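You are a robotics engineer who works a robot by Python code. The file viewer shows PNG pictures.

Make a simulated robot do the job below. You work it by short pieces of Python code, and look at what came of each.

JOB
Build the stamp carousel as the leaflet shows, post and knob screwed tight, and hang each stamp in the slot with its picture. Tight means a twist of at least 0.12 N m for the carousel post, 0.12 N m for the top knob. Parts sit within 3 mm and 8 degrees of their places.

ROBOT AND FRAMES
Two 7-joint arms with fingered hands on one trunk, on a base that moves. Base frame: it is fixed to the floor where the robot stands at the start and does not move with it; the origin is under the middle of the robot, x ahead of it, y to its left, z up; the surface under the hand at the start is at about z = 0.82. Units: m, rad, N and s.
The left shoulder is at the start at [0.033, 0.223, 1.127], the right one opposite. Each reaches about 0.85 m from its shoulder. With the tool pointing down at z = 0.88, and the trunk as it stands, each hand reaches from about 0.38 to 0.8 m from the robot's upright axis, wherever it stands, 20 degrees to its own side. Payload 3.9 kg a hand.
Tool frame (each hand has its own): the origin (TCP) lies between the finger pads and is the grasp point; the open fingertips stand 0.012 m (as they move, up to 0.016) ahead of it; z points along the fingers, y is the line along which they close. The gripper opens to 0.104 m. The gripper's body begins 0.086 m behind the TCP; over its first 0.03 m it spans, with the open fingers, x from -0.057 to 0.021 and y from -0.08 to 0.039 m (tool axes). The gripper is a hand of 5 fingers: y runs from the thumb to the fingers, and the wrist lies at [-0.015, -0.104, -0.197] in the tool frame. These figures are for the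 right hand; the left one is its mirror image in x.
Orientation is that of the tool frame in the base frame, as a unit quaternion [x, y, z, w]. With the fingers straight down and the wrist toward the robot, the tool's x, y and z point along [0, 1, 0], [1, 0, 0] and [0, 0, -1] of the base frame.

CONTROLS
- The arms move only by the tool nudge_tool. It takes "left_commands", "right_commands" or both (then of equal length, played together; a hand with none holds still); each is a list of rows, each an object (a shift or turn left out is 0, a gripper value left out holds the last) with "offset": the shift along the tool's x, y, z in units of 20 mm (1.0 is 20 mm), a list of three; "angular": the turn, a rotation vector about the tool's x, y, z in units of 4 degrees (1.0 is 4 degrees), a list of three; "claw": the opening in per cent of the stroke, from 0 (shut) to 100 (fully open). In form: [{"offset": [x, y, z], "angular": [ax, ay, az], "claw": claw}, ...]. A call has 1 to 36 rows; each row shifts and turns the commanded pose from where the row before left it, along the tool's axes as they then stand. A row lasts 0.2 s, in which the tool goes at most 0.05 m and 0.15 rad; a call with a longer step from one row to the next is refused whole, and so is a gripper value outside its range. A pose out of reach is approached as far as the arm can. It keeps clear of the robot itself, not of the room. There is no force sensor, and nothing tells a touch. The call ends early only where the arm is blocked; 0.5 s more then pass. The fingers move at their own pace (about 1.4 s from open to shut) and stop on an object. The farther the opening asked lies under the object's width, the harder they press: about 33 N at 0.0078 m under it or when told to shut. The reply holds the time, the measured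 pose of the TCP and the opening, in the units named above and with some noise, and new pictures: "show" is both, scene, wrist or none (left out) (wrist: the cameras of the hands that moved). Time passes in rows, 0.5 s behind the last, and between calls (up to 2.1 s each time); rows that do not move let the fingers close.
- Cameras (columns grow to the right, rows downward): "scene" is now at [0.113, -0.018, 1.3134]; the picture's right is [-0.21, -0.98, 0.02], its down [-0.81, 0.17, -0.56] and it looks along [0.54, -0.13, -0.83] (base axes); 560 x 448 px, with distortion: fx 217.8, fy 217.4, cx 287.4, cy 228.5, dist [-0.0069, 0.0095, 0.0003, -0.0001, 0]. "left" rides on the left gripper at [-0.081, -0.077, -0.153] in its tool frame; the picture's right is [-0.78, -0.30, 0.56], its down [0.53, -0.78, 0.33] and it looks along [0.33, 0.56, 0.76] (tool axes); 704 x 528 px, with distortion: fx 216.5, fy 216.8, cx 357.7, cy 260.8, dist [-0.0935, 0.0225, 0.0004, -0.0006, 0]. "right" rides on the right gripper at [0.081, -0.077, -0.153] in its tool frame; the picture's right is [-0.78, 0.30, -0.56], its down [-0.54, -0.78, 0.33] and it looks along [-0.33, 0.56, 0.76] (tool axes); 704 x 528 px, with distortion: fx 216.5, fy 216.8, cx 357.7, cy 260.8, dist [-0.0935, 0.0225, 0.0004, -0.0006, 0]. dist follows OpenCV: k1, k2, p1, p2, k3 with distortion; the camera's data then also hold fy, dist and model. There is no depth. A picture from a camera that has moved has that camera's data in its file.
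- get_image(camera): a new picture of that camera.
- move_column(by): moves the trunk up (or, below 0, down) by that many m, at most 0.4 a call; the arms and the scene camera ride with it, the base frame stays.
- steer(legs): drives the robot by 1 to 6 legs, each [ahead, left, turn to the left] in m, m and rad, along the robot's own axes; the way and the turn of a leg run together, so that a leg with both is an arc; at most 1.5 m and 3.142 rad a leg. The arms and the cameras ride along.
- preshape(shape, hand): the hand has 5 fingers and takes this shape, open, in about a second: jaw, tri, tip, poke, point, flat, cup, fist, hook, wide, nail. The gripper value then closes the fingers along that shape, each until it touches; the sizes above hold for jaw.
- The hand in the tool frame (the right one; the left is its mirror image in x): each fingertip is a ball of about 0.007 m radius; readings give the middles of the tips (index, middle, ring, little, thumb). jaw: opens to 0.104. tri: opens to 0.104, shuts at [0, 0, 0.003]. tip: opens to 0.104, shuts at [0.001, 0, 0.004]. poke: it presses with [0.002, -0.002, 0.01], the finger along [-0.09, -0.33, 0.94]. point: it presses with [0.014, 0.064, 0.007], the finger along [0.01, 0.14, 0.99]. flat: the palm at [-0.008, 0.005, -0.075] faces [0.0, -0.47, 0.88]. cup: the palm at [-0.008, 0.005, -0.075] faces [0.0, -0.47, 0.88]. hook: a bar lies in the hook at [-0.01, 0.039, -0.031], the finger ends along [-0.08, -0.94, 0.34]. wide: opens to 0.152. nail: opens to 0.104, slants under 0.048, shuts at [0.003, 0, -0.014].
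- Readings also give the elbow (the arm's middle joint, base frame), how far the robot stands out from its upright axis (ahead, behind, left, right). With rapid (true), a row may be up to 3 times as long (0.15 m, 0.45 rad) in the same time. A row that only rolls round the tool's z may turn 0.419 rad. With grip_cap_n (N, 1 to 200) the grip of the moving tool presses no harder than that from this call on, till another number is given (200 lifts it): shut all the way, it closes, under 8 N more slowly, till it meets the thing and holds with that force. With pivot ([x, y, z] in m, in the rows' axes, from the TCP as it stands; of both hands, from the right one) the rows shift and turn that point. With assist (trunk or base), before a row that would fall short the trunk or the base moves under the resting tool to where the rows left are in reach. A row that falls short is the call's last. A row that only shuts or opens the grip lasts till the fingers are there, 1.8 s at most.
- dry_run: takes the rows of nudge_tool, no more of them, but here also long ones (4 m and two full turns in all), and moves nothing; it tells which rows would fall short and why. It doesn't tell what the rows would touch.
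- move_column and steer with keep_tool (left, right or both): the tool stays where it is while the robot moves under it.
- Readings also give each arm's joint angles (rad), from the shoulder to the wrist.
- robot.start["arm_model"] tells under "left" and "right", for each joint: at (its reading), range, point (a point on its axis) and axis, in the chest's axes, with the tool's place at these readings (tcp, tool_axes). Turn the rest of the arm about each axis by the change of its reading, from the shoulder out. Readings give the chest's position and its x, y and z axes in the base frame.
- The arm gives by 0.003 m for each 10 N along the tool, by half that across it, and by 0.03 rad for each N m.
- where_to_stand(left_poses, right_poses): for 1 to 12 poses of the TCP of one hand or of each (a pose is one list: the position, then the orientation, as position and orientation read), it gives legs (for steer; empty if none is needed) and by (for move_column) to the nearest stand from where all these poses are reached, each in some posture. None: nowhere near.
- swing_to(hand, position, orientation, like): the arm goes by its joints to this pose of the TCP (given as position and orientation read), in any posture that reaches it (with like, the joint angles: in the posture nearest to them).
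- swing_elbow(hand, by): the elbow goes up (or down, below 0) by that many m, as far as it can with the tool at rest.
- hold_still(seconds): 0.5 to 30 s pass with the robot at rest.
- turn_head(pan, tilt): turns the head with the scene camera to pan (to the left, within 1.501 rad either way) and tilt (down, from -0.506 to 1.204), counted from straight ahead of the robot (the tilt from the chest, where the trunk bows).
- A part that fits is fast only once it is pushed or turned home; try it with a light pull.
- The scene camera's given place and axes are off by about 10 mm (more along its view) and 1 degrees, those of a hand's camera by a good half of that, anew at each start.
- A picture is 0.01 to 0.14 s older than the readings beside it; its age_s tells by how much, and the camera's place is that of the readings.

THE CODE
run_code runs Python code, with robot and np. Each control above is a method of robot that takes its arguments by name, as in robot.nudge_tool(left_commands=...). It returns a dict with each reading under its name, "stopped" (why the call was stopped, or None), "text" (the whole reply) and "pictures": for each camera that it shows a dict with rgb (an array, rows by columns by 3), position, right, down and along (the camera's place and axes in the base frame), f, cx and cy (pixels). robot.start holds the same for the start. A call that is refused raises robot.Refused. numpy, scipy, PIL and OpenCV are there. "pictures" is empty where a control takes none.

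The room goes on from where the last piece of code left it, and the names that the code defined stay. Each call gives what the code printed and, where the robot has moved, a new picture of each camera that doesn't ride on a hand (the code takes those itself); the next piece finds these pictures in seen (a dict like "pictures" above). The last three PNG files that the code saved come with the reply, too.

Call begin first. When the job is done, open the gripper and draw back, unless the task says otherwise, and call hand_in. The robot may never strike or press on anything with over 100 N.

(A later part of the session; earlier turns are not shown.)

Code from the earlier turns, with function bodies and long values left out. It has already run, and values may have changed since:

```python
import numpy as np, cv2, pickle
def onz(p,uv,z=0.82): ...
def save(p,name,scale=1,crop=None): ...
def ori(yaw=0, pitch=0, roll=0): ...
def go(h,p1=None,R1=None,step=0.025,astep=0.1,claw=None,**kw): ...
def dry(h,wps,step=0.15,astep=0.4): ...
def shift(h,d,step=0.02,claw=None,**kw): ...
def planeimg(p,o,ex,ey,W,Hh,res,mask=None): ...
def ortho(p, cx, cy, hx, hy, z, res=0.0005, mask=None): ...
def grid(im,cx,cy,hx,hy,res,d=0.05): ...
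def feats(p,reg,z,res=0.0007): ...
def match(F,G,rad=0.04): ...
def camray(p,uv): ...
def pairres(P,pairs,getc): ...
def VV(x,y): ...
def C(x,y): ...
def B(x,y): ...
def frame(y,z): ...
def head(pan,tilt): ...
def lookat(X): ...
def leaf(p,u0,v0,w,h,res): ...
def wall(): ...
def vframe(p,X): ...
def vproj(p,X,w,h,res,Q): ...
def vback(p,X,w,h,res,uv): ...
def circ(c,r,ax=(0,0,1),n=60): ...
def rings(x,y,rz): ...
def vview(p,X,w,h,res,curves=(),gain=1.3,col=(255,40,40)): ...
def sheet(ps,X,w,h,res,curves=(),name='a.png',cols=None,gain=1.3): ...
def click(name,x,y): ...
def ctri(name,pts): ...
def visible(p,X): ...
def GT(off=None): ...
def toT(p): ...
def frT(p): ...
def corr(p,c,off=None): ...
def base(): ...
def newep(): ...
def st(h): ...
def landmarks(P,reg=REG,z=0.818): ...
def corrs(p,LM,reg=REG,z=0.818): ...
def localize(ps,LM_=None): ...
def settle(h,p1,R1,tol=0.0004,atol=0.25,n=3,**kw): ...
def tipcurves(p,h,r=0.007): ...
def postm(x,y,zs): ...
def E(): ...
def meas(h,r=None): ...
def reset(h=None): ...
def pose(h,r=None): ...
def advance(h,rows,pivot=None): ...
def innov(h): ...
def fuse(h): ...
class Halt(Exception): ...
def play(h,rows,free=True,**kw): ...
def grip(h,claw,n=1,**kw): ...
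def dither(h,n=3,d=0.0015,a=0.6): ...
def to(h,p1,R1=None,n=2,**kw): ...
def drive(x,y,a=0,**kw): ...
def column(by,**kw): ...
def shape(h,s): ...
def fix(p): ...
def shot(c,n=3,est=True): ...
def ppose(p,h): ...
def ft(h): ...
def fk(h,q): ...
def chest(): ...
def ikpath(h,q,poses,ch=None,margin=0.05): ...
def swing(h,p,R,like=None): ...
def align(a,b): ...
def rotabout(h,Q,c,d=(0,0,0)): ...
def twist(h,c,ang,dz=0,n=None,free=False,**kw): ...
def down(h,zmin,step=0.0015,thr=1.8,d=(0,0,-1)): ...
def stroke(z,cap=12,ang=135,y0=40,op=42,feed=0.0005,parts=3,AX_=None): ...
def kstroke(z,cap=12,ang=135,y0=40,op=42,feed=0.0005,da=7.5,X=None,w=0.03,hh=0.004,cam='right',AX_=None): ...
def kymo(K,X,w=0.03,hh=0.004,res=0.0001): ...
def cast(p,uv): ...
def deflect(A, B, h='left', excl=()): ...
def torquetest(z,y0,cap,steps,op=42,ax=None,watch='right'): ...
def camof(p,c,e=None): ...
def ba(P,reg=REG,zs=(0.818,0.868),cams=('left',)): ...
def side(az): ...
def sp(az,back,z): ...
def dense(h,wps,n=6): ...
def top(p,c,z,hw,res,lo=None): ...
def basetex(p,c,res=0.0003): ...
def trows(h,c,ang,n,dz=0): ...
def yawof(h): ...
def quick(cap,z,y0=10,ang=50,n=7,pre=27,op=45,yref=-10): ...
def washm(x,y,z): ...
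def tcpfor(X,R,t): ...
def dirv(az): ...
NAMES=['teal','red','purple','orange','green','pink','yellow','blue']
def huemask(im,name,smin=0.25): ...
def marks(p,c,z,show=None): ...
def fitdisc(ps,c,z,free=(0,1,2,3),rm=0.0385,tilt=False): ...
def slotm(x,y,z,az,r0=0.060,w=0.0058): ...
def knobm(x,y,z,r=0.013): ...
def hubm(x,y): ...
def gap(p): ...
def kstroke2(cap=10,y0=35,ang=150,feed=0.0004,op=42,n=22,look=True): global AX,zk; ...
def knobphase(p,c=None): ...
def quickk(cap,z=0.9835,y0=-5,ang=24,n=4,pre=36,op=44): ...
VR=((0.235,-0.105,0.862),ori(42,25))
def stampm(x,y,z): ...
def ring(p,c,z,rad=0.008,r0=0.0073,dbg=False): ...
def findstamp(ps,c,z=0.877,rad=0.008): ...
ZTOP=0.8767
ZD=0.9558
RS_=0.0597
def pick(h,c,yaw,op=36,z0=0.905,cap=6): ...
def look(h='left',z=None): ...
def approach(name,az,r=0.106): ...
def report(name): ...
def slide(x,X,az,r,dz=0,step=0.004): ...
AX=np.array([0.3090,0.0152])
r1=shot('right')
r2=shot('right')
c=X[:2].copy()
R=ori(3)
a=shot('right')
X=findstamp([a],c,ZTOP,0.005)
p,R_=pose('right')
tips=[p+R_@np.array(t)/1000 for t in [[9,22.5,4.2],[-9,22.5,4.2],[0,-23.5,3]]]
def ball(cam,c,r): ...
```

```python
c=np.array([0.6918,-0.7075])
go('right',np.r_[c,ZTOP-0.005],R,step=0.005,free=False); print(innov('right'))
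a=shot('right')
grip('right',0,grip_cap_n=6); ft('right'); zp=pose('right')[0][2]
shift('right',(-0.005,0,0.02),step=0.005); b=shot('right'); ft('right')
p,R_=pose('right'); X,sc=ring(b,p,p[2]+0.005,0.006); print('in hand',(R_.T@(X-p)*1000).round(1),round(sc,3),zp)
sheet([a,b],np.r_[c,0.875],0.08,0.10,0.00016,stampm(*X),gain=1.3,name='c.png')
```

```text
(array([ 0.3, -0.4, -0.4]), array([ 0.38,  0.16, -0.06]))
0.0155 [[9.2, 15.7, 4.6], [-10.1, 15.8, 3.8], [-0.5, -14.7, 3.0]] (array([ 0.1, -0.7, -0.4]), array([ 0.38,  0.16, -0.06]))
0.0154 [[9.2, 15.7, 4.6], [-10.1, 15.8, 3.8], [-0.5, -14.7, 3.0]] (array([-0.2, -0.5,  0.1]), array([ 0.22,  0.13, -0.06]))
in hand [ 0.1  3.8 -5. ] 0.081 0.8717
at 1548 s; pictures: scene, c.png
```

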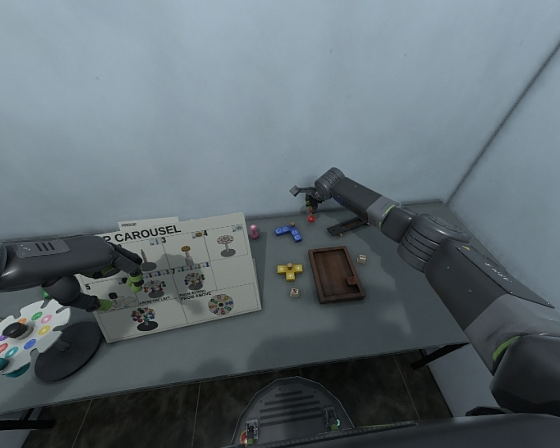

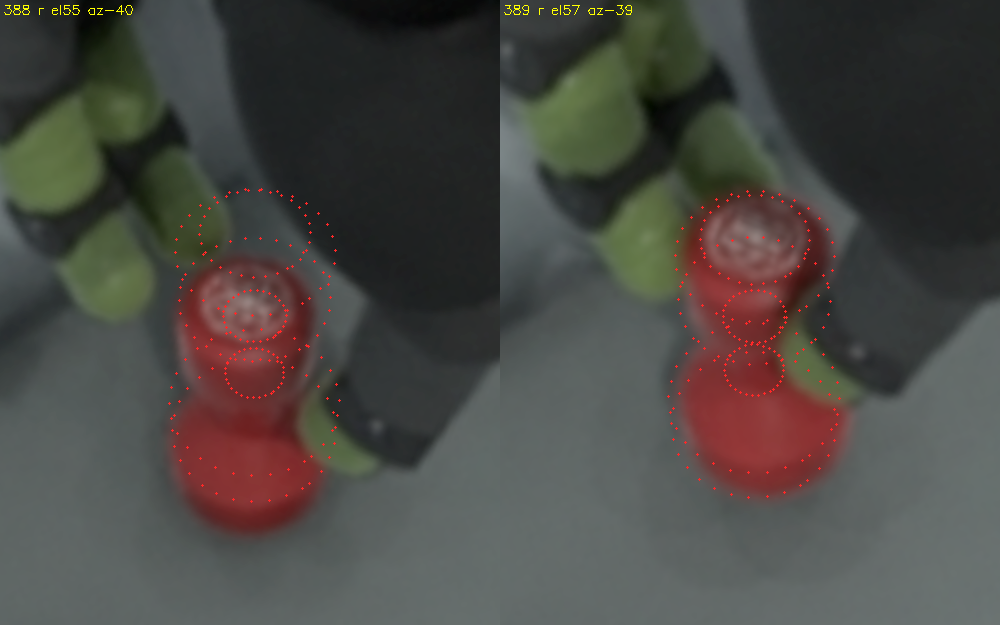

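```python
go('right',(0.67,-0.7075,0.96),R,step=0.012)
go('right',(0.44,-0.66,0.96),ori(30),step=0.02); ft('right')
drive(-0.15,-0.55,0)
S=np.array([0.275,-0.62])
print(dry('right',[(np.r_[S,0.95],ori(40)),(np.r_[S,0.872],ori(40))]))
to('right',np.r_[S,0.90],ori(40),n=2,step=0.012); ft('right')
a=shot('right'); l=shot('left'); lookat(np.r_[S,0.85]); s=shot('scene')
p,R_=pose('right'); X,sc=ring(a,p,p[2]+0.005,0.006); print('in hand',(R_.T@(X-p)*1000).round(1),round(sc,3))
sheet([a,l,s],np.r_[S,0.875],0.12,0.14,0.00022,stampm(*X),gain=1.3,name='c.png')
```

```text
0.0154 [[9.2, 14.5, 3.9], [-10.1, 15.8, 3.8], [-0.5, -14.7, 3.0]] (array([-0.6, -0.3,  0. ]), array([-0.01,  0.11,  0.07]))
base [-0.1474 -0.5469  0.2503] out [0.493, 0.323, 0.62, 0.517]
every row is in reach
right fingertips at the last pose, as now bent (base frame): [[0.062, -0.66, 0.869], [0.069, -0.675, 0.869], [0.056, -0.698, 0.939], [0.058, -0.71, 0.944], [0.037, -0.678, 0.87]]
0.0146 [[9.2, 14.5, 3.9], [-8.9, 15.1, 3.9], [1.9, -16.9, 2.6]] (array([0.5, 0.4, 1.3]), array([-0.03, -0.11,  0.14]))
in hand [ 0.2  3.2 -5. ] 0.129
at 1561 s; pictures: scene, c.png
```

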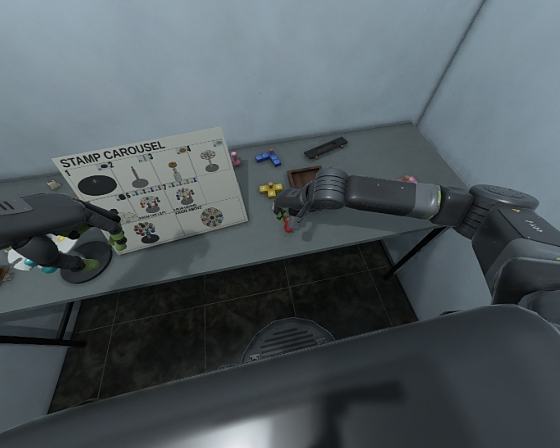

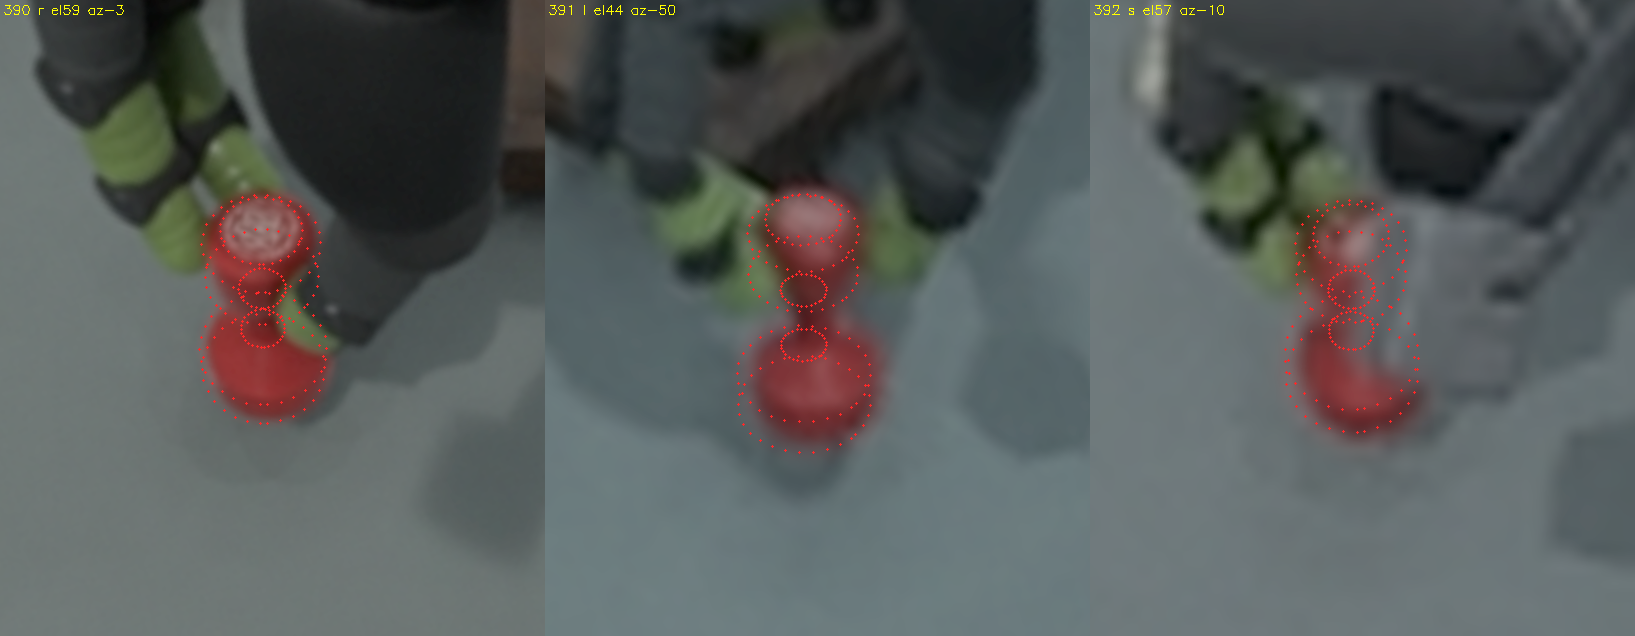

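```python
go('right',np.r_[S,0.876],ori(40),step=0.005,free=False); print(innov('right'))
go('right',np.r_[S,0.8712],ori(40),step=0.002,free=False); print(innov('right'))
grip('right',31); ft('right'); a=shot('right')
shift('right',(0,0,0.04),step=0.006,free=False); b=shot('right')
X=findstamp([b],S,ZTOP,0.006)
sheet([a,b],np.r_[S,0.865],0.09,0.11,0.0002,stampm(*X),gain=1.3,name='c.png')
go('right',(0.24,-0.80,1.0),ori(30),step=0.02); RED=X.copy()
```

```text
(array([-0.4,  0.5,  0.1]), array([-0.03, -0.11,  0.14]))
(array([-0.2,  0.1,  0.1]), array([-0.03, -0.11,  0.14]))
0.0306 [[8.4, 23.0, 3.7], [-9.2, 22.8, 3.9], [-1.1, -25.7, 3.9]] (array([ 0.1,  0.1, -0.4]), array([-0.03, -0.11,  0.14]))
rings [([0.2764, -0.619], 0.127)]
at 1571 s; pictures: scene, c.png
```

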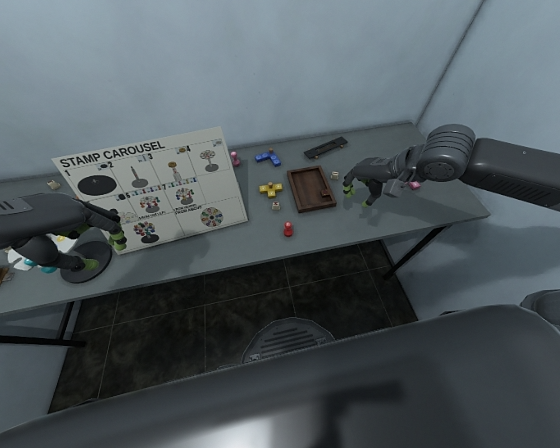

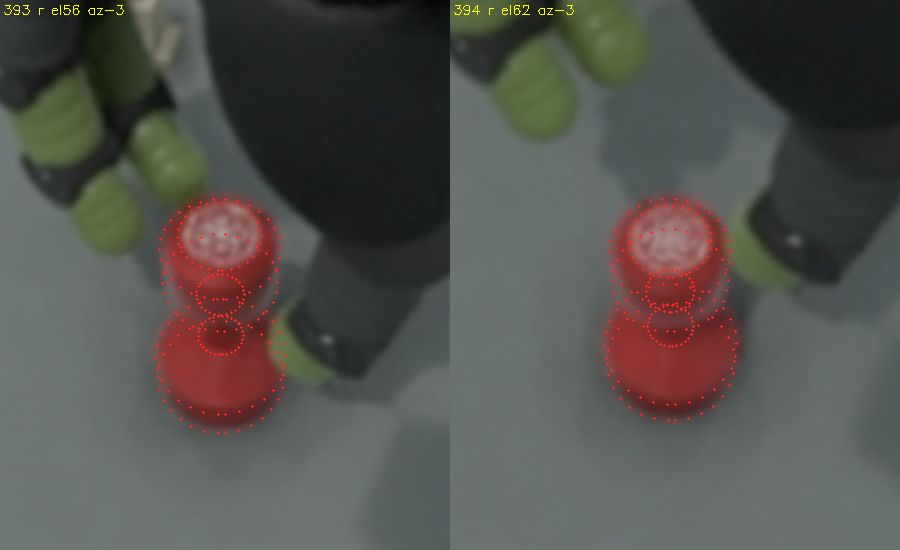

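```python
def pick(h,c,yaw,op=34,z0=0.905,cap=6,dz=0.004):
    R=ori(yaw); c=np.array(c,float)[:2]
    to(h,np.r_[c,z0],R,n=2,claw=op); X=findstamp([shot(h)],c,ZTOP); c=X[:2]
    to(h,np.r_[c,0.888],R,n=1,step=0.008); a=shot(h); X=findstamp([a],c,ZTOP,0.004); c=X[:2]
    go(h,np.r_[c,ZTOP-dz],R,step=0.005,free=False); print('innov',innov(h))
    grip(h,0,grip_cap_n=cap); ft(h)
    shift(h,(0,0,0.02),step=0.005); b=shot(h); ft(h)
    p,R=pose(h); X2,s=ring(b,p,p[2]+dz,0.004); print('in hand',(R.T@(X2-p)*1000).round(1),round(s,3))
    save(np.hstack([vview(a,np.r_[c,0.865],0.08,0.10,0.00016,stampm(*X),1.3),vview(b,np.r_[c,0.885],0.08,0.10,0.00016,stampm(*X2),1.3)]),'c.png')
print(dry('left',[((0.22,-0.50,1.05),ori(-50)),(np.r_[RED[:2],0.95],ori(-50)),(np.r_[RED[:2],0.872],ori(-50))]))
go('left',(0.22,-0.50,1.05),ori(-50),step=0.025); go('left',np.r_[RED[:2],0.95],ori(-50),step=0.02)
pick('left',RED,-50); st('left')
```

```text
every row is in reach
left fingertips at the last pose, as now bent (base frame): [[0.05, -0.695, 0.869], [0.067, -0.689, 0.869], [0.073, -0.657, 0.929], [0.082, -0.652, 0.935], [0.044, -0.652, 0.869]]
rings [([0.2744, -0.6196], 0.1)]
rings [([0.2751, -0.62], 0.091)]
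innov (array([-2.1, -0.9, -0.5]), array([ 0.16, -0.04, -0.46]))
0.0178 [[-8.7, 14.7, 4.8], [8.0, 15.0, 5.2], [0.2, -15.7, 2.8]] (array([-1.8, -0.5, -0.1]), array([ 0.06, -0.1 , -0.46]))
0.0173 [[-10.6, 15.0, 3.6], [8.0, 15.0, 5.2], [0.2, -15.7, 2.8]] (array([-0.5, -0.5,  0.5]), array([-0. ,  0. , -0.4]))
in hand [-0.5  1.3 -4. ] 0.122
left p [ 0.275  -0.6201  0.8928] y [ 0.6419 -0.7668 -0.    ] z [ 0. -0. -1.] w 0.0173 
  q [1.223, 0.333, -1.658, 1.721, 0.799, -0.897, 0.716] elbow [ 0.1579 -0.2367  1.1433]
at 1588 s; pictures: scene, c.png
```

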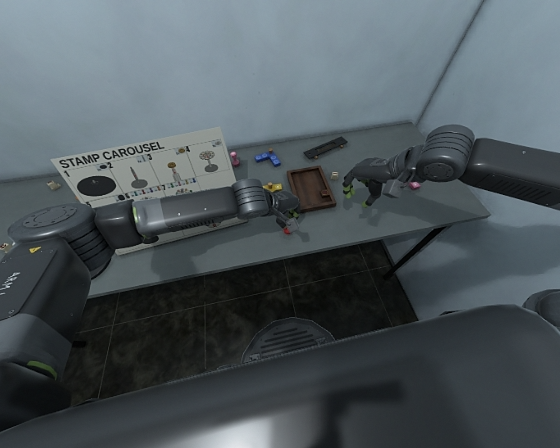

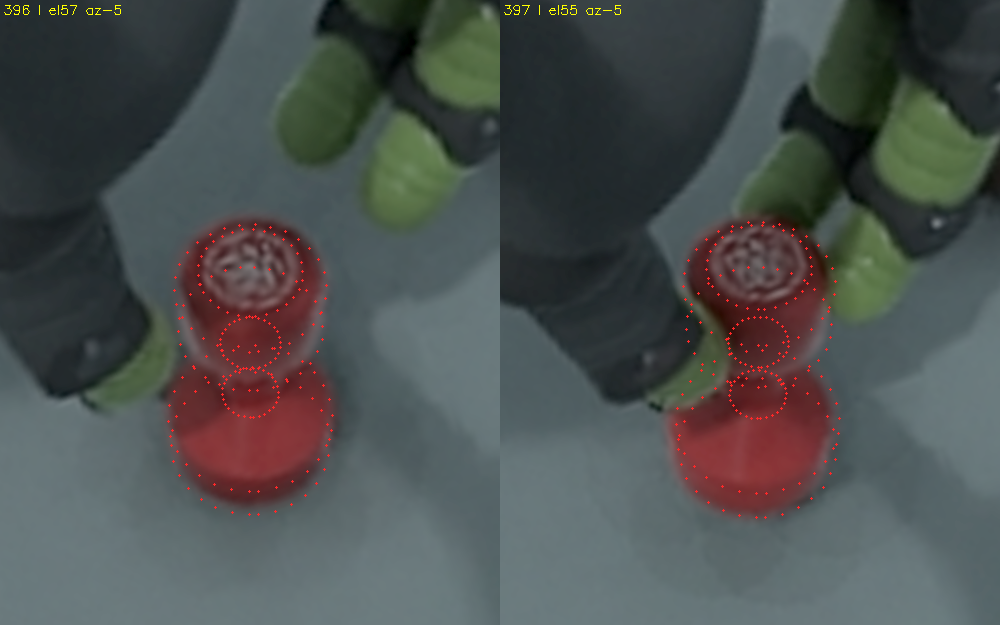

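```python
go('left',(0.26,-0.60,1.0),ori(-50),step=0.015)
go('left',(0.17,-0.37,1.06),ori(-45),step=0.02); ft('left')
go('right',(0.18,-0.79,1.0),ori(45,25),step=0.02,claw=0)
drive(-0.15,0.036,0)
lookat((0.35,0.1,0.85))
go('right',(0.20,-0.15,0.90),ori(45,25),step=0.02); to('right',VR[0],VR[1],n=1,step=0.012)
go('left',(0.215,0.11,1.05),ori(-45),step=0.02)
a=shot('left'); x=fitdisc([a],AX,ZD,free=(0,1,3),rm=0.0371); ft('left')
sheet([a],np.r_[x[:2],0.955],0.22,0.18,0.00025,slotm(*x[:3],np.degrees(x[3])),name='a.png',gain=1.2)
```

```text
0.0173 [[-10.6, 15.0, 3.6], [8.0, 15.0, 5.2], [0.2, -15.7, 2.8]] (array([-0.3,  0.5, -0.1]), array([-0.12, -0.14, -0.1 ]))
base [-0.1513  0.033   0.3076] out [0.378, 0.32, 0.598, 0.62]
disc [0.3092 0.0157 0.9558] teal az -179.70 rm 0.0371 tilt [0. 0.] ['reyebl'] rms 0.10
0.0148 [[-8.9, 15.0, 3.5], [8.8, 14.5, 4.6], [-0.3, -16.4, 3.0]] (array([ 0.3, -0.6, -0.3]), array([-0.03,  0.05,  0.07]))
at 1608 s; pictures: scene, a.png
```

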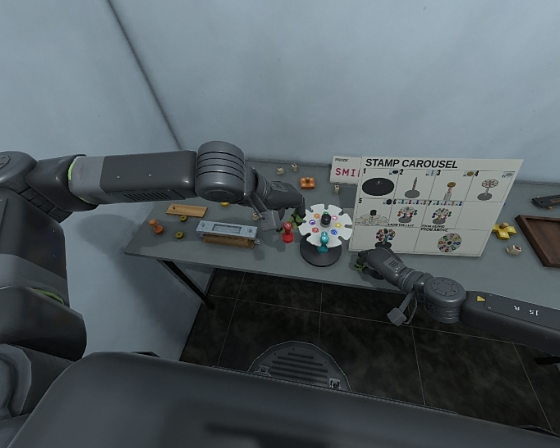

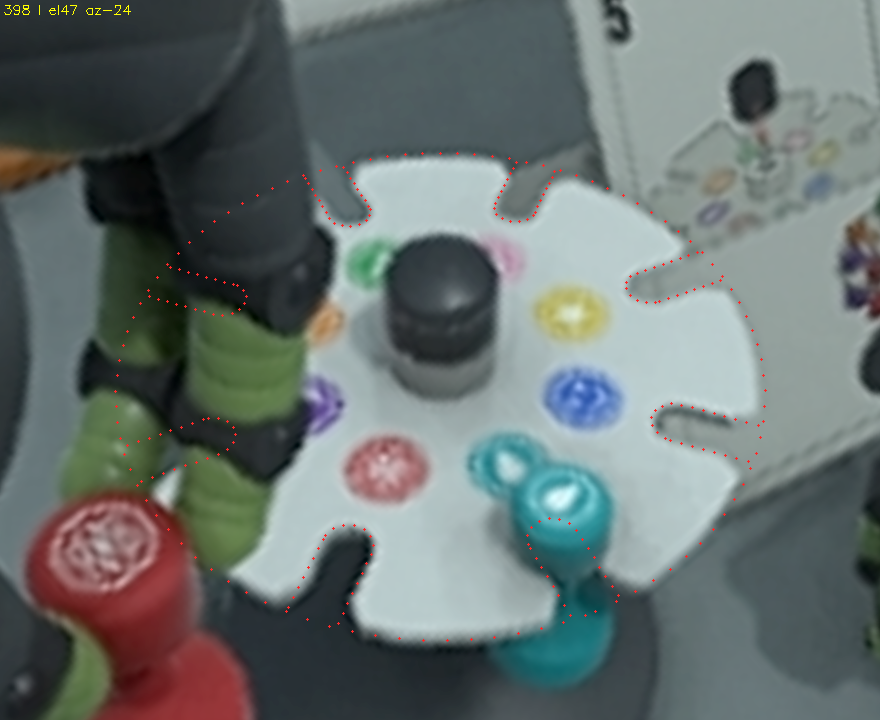

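```python
DZ=0.004
def look(h='left',z=None):
    a=shot(h); x=fitdisc([a],AX,ZD,free=(0,1,3),rm=0.0371); p,R=pose(h)
    X,s=ring(a,p+R@np.array([0,0.001,0]),p[2]+DZ,0.003); print('ring',round(s,3),(R.T@(X-p)*1000).round(1)); return a,x,X
def approach(name,az,r=0.106,z=0.9712):
    R=ori(az-180); P=np.r_[AX,0]+r*dirv(az)
    to('left',P+[0,0,1.04],R,n=0,step=0.02); to('left',P+[0,0,z],R,n=2,step=0.012)
approach('red',135.3); x,X,az=report('red')
```

```text
disc [0.3098 0.0155 0.9558] teal az -180.05 rm 0.0371 tilt [0. 0.] ['yebl'] rms 0.05
ring 0.132 [-0.7  1.6 -4. ]
red slot az 135.0 radial 104.8 tangential 2.1
0.0161 [[-8.9, 15.0, 3.5], [8.8, 14.5, 4.6], [-1.1, -14.6, 3.2]] (array([ 0.1,  0.2, -0.4]), array([ 0.03, -0.25,  0.08]))
at 1616 s; pictures: scene, a.png
```

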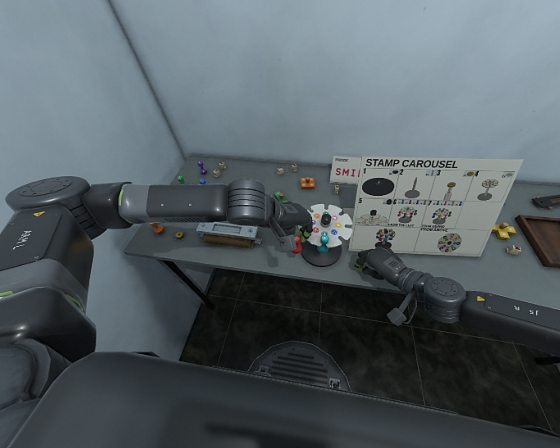

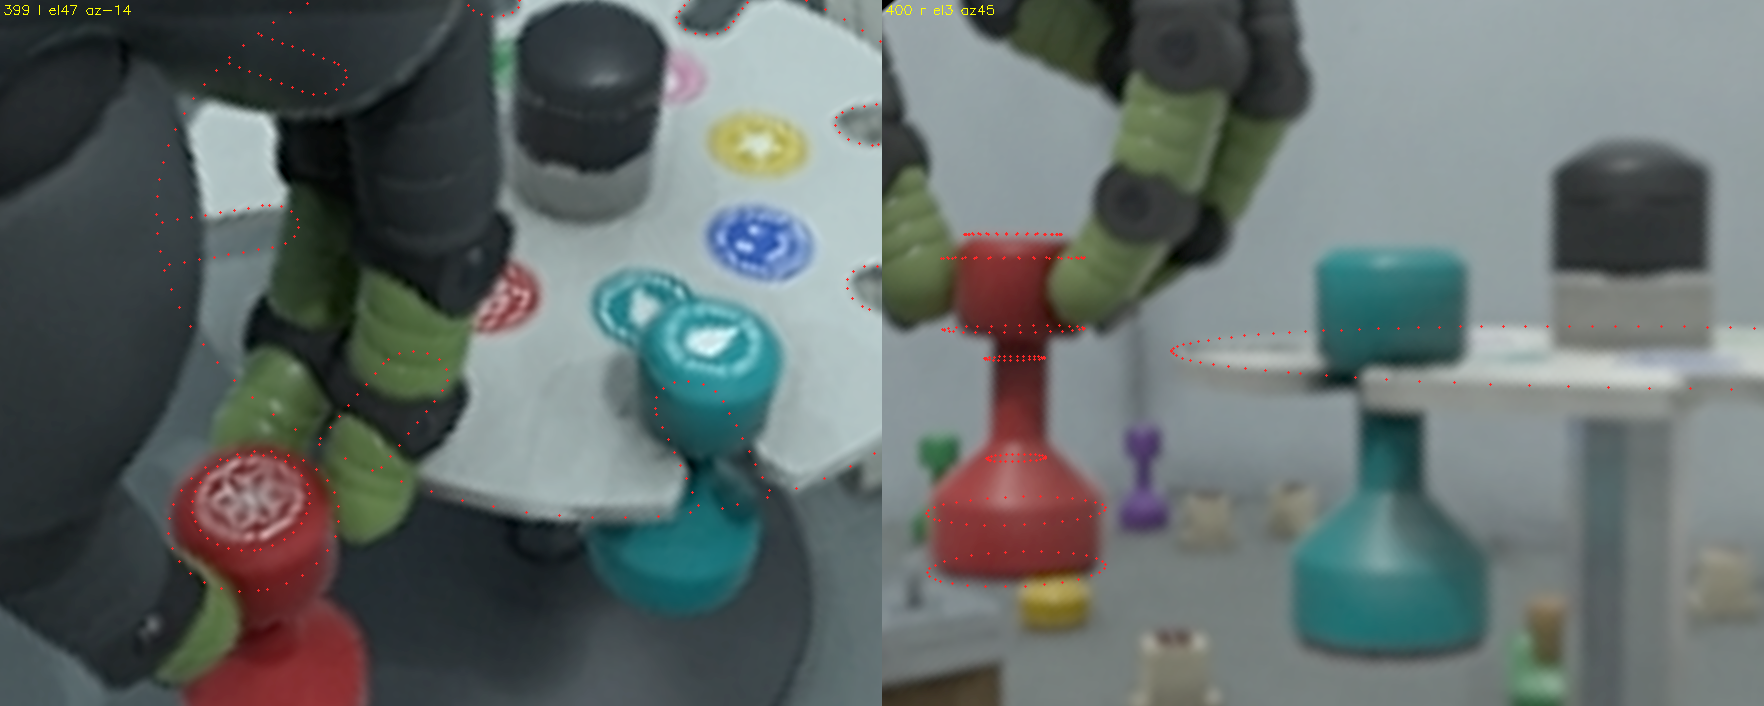

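```python
slide(x,X,az,0.090); x,X,az=report('red')
slide(x,X,az,0.072); x,X,az=report('red')
slide(x,X,az,RS_); x,X,az=report('red')
```

```text
disc [0.3094 0.015  0.9558] teal az -179.90 rm 0.0371 tilt [0. 0.] ['yebl'] rms 0.04
ring 0.135 [-0.6  1.6 -4. ]
red slot az 135.1 radial 90.0 tangential -0.9
0.0161 [[-8.9, 15.0, 3.5], [8.8, 14.5, 4.6], [-1.1, -14.6, 3.2]] (array([ 1.2, -0.3, -0.5]), array([ 0.12, -0.19,  0.08]))
disc [0.3095 0.0149 0.9558] teal az -180.42 rm 0.0371 tilt [0. 0.] ['yebl'] rms 0.04
ring 0.142 [-0.5  1.6 -4. ]
red slot az 134.6 radial 72.1 tangential 0.6
0.016 [[-8.9, 15.0, 3.5], [8.8, 14.5, 4.6], [0.1, -14.7, 2.9]] (array([ 0.5, -1.2, -0.9]), array([ 0.18, -0.29,  0.08]))
disc [0.3092 0.0152 0.9558] teal az 178.81 rm 0.0371 tilt [0. 0.] ['yebl'] rms 0.08
ring 0.141 [-0.5  1.6 -4. ]
red slot az 133.8 radial 59.2 tangential 0.8
0.016 [[-8.9, 15.0, 3.5], [8.8, 14.5, 4.6], [0.1, -14.7, 2.9]] (array([-0.9, -1.7,  0. ]), array([ 0.03, -0.25,  0.08]))
at 1620 s; pictures: scene, a.png
```

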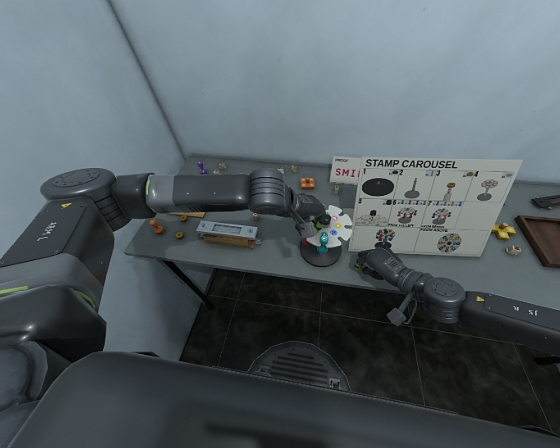

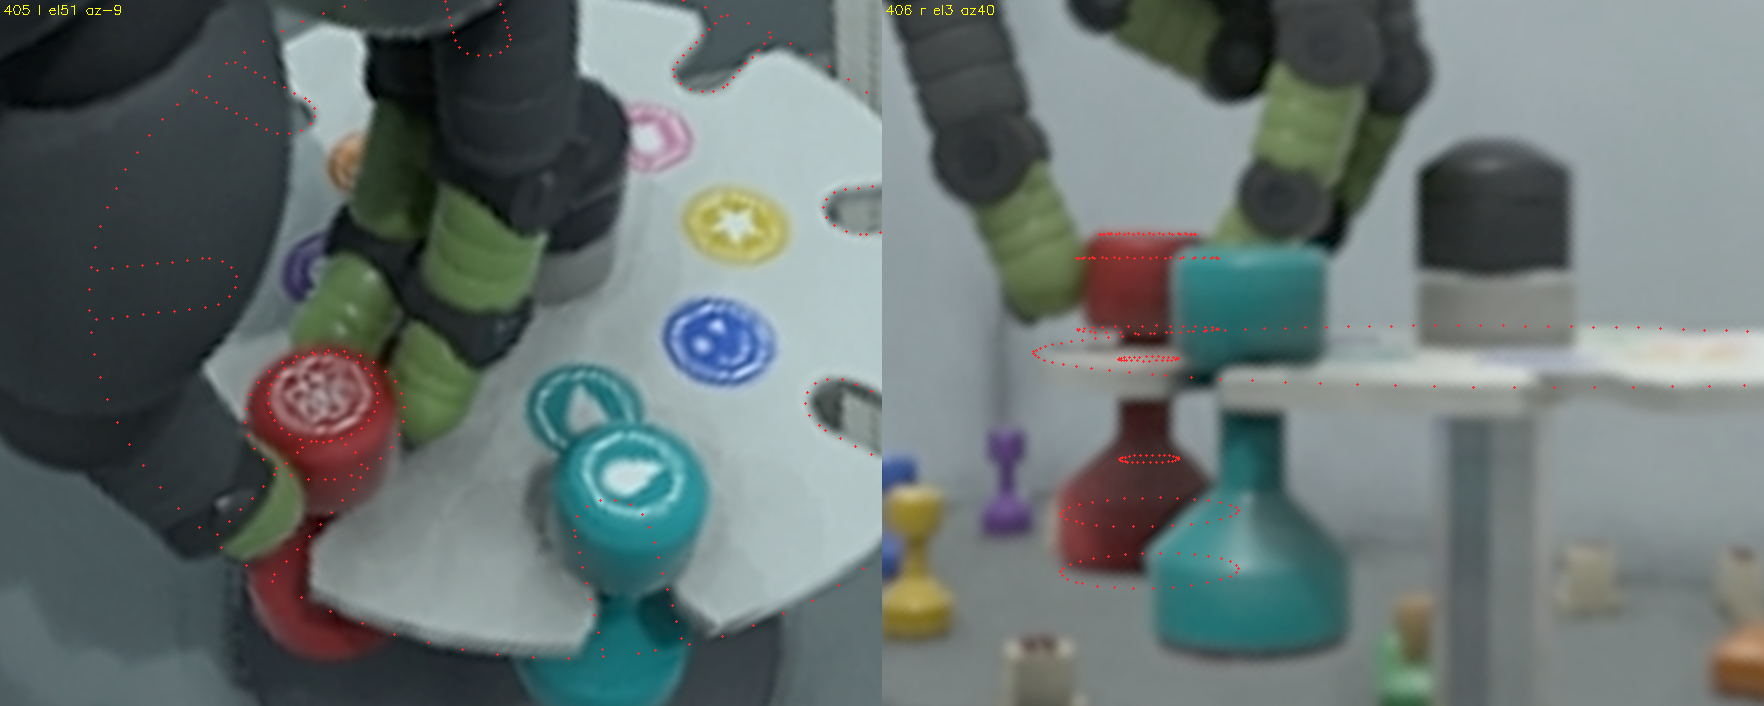

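```python
AX=np.array([0.3093,0.0153])
shift('left',0.0005*dirv(az),step=0.004,free=False)
twist('left',AX,47); print(innov('left')); x,X,az=report('red')
```

```text
(array([ 1.7, -0.2,  1.3]), array([-0.13, -0.19,  0.07]))
disc [0.3081 0.0163 0.9558] teal az -134.21 rm 0.0371 tilt [0. 0.] ['yebl'] rms 0.06
ring 0.104 [ 0.2  2.7 -4. ]
red slot az 180.8 radial 57.6 tangential 1.1
0.016 [[-8.9, 15.0, 3.5], [8.8, 14.5, 4.6], [-0.9, -16.2, 3.1]] (array([ 1.7, -0.2,  1.3]), array([-0.13, -0.19,  0.07]))
at 1622 s; pictures: scene, a.png
```

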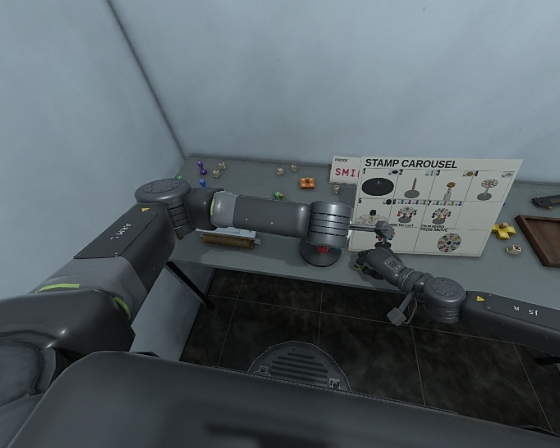

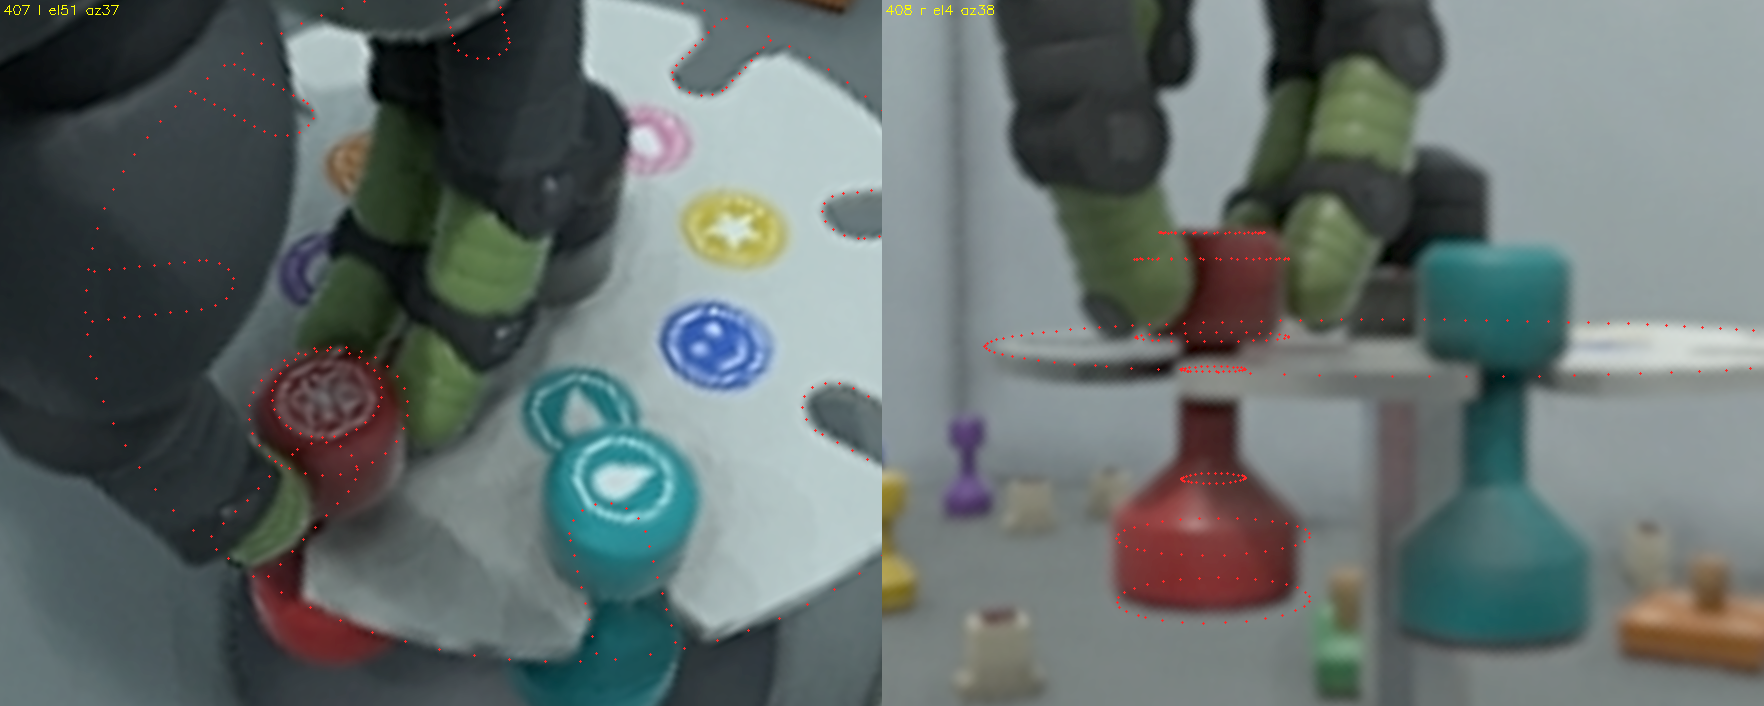

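```python
shift('left',0.0015*dirv(az)+[0,0,-0.002],step=0.004,free=False); x,X,az=report('red')
```

```text
disc [0.308  0.0161 0.9558] teal az -133.99 rm 0.0371 tilt [0. 0.] ['yebl'] rms 0.06
ring 0.106 [ 0.2  2.7 -4. ]
red slot az 181.0 radial 59.0 tangential 0.7
0.016 [[-8.9, 15.0, 3.5], [8.8, 14.5, 4.6], [-0.9, -16.2, 3.1]] (array([ 0.8, -0.3, -0.2]), array([ 0.03, -0.16,  0.07]))
at 1623 s; pictures: scene, a.png
```

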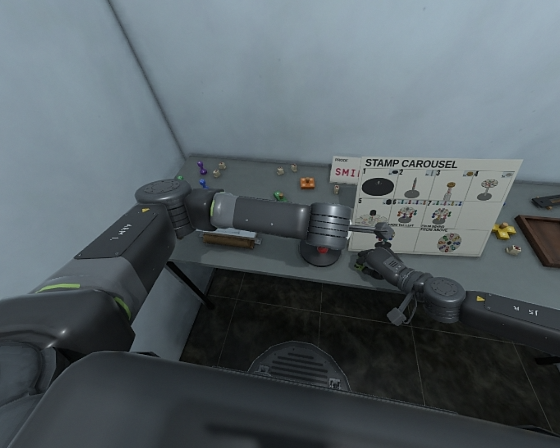

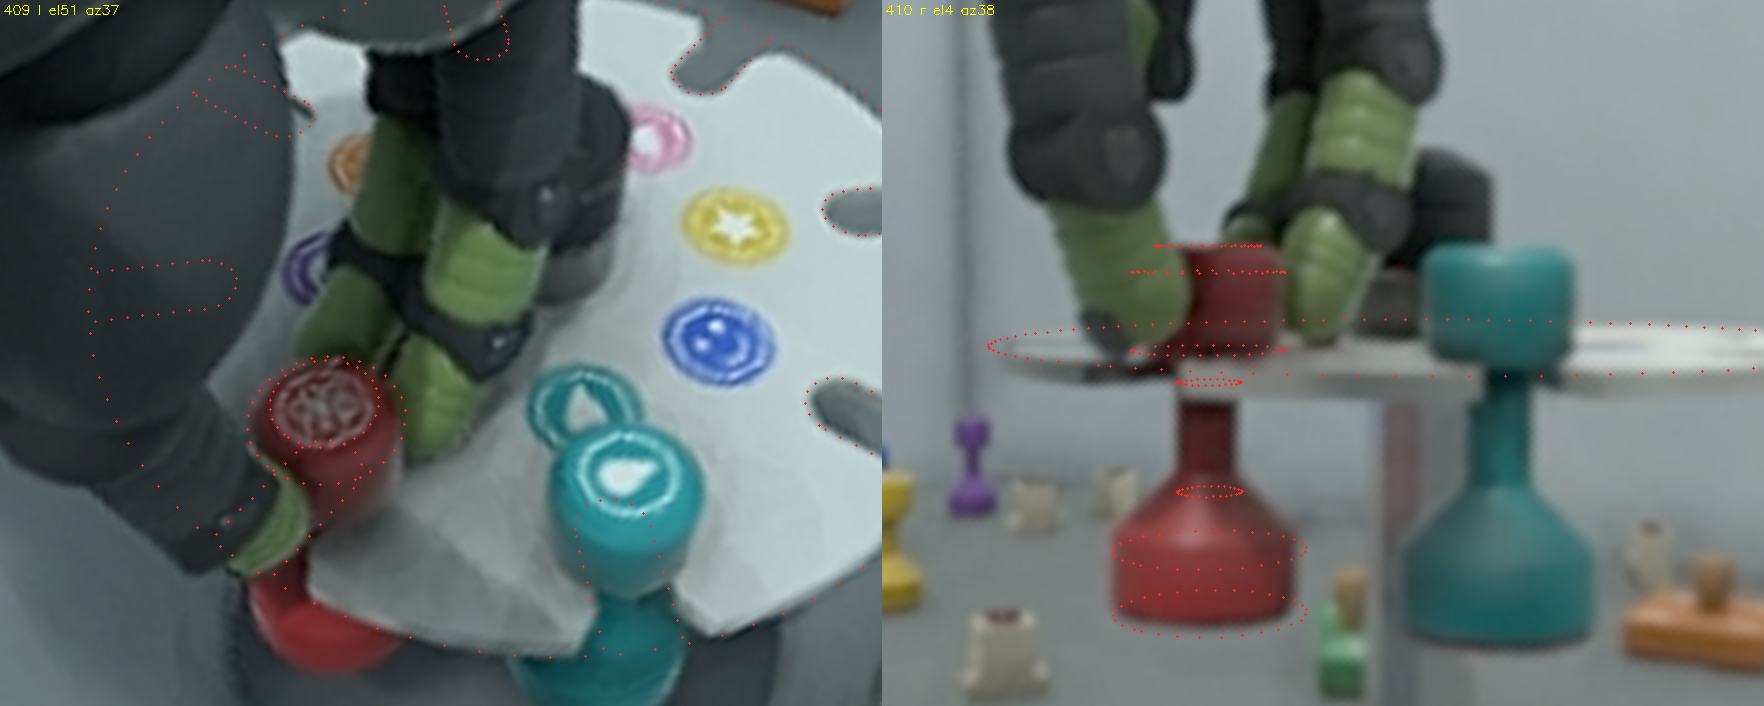

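```python
def release():
    grip('left',26); ft('left')
    shift('left',(0,0,0.03),step=0.006,free=False)
    p,R=pose('left'); go('left',[p[0],p[1],1.045],R,step=0.012)
def check(n,pos=(0.28,0.10,1.045),yaw=-20,name='b.png'):
    go('left',pos,ori(yaw),step=0.02); a=shot('left'); b=shot('right')
    x=fitdisc([a],AX,ZD,free=(0,1,3),rm=0.0371); cv=[]
    for k in range(n):
        az=np.degrees(x[3])-45*k; P=np.r_[x[:2],0.9723]+0.06*dirv(az)
        X,s=ring(a,P,0.9723,0.003); d=X-x[:3]; cv+=stampm(*P)[:1]
        print(NAMES[k],'az %.1f radial %.1f tang %.1f score %.2f'%(az%360,d@dirv(az)*1000,d@dirv(az+90)*1000,s))
    save(np.hstack([vview(a,np.r_[x[:2],0.955],0.19,0.16,0.00021,cv,1.2),vview(b,np.r_[x[:2],0.935],0.19,0.16,0.00021,[],1.4)]),name)
    return x
release(); x=check(2)
```

```text
0.026 [[-8.9, 21.7, 4.1], [8.6, 21.2, 4.0], [0.5, -21.0, 2.7]] (array([ 0.8, -0.3, -0.1]), array([ 0.03, -0.16,  0.07]))
disc [0.3096 0.0136 0.9558] teal az -133.95 rm 0.0371 tilt [0. 0.] ['tepuorgryebl'] rms 0.23
teal az 226.1 radial 61.5 tang -1.5 score 0.14
red az 181.1 radial 61.8 tang 0.5 score 0.20
at 1628 s; pictures: scene, b.png
```

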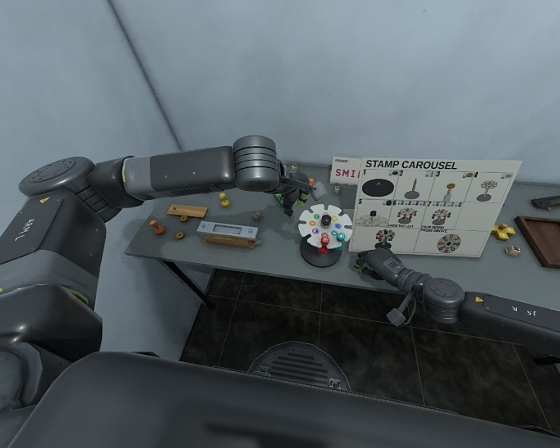

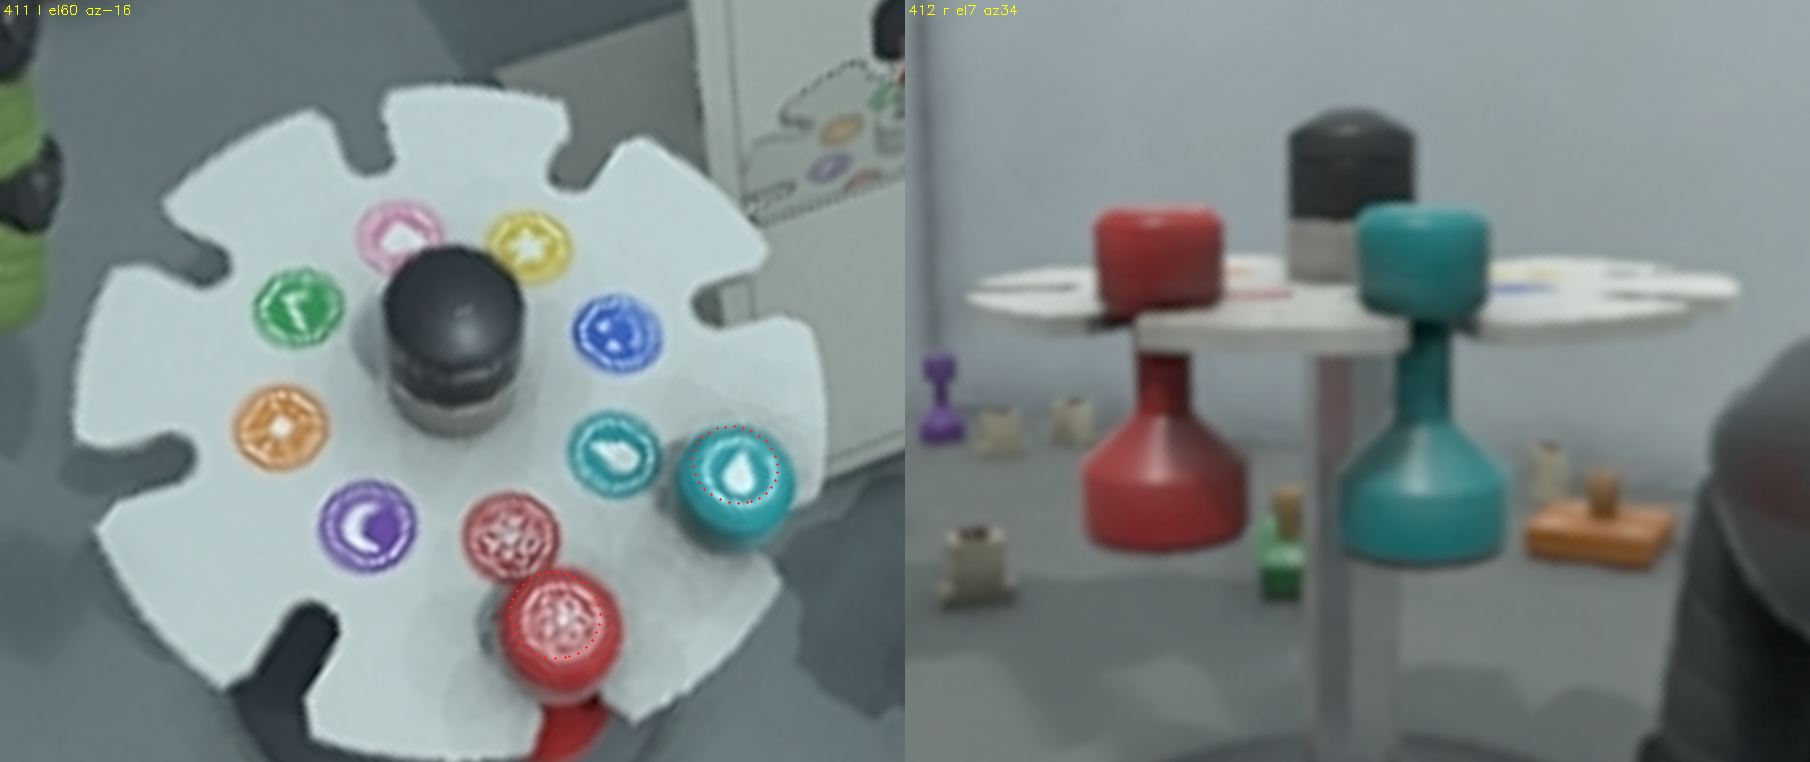

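```python
def park():
    go('right',(0.20,-0.15,0.90),ori(45,25),step=0.015); go('right',(0.15,-0.24,1.05),ori(45,25),step=0.025)
def unpark():
    go('right',(0.20,-0.15,0.90),ori(45,25),step=0.025); to('right',VR[0],VR[1],n=1,step=0.012)
park(); drive(0.0,0.10,0)
print(dry('left',[((0.55,0.40,1.0),ori(0)),((0.62,0.55,0.96),ori(5)),((0.633,0.56,0.872),ori(5))]))
go('left',(0.55,0.40,1.0),ori(0),step=0.025); print(wall()); a0=shot('left')
go('left',(0.60,0.53,0.96),ori(5),step=0.02); print(wall()); a=shot('left'); st('left')
lookat((0.55,0.45,0.85))
save(cv2.resize(a['rgb'],None,fx=2,fy=2,interpolation=cv2.INTER_CUBIC),'a.png')
X=findstamp([a],(0.633,0.56),ZTOP,0.015)
sheet([a0,a],X-[0,0,0.02],0.14,0.12,0.0002,stampm(*X),name='b.png')
```

```text
base [-0.0009  0.1009  0.5368] out [0.493, 0.325, 0.478, 0.599]
every row is in reach
left fingertips at the last pose, as now bent (base frame): [[0.805, 0.303, 0.867], [0.809, 0.321, 0.867], [0.786, 0.343, 0.927], [0.788, 0.354, 0.933], [0.766, 0.323, 0.868]]
0.658
0.652
left p [0.5994 0.5295 0.9594] y [ 0.9963  0.0864 -0.0006] z [-0.0005 -0.0008 -1.    ] w 0.0261 
  q [1.22, 0.965, -1.293, 1.211, 1.159, -0.874, 0.396] elbow [0.195  0.5826 1.1861]
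rings [([0.628, 0.5623], 0.101)]
at 1642 s; pictures: scene, a.png, b.png
```

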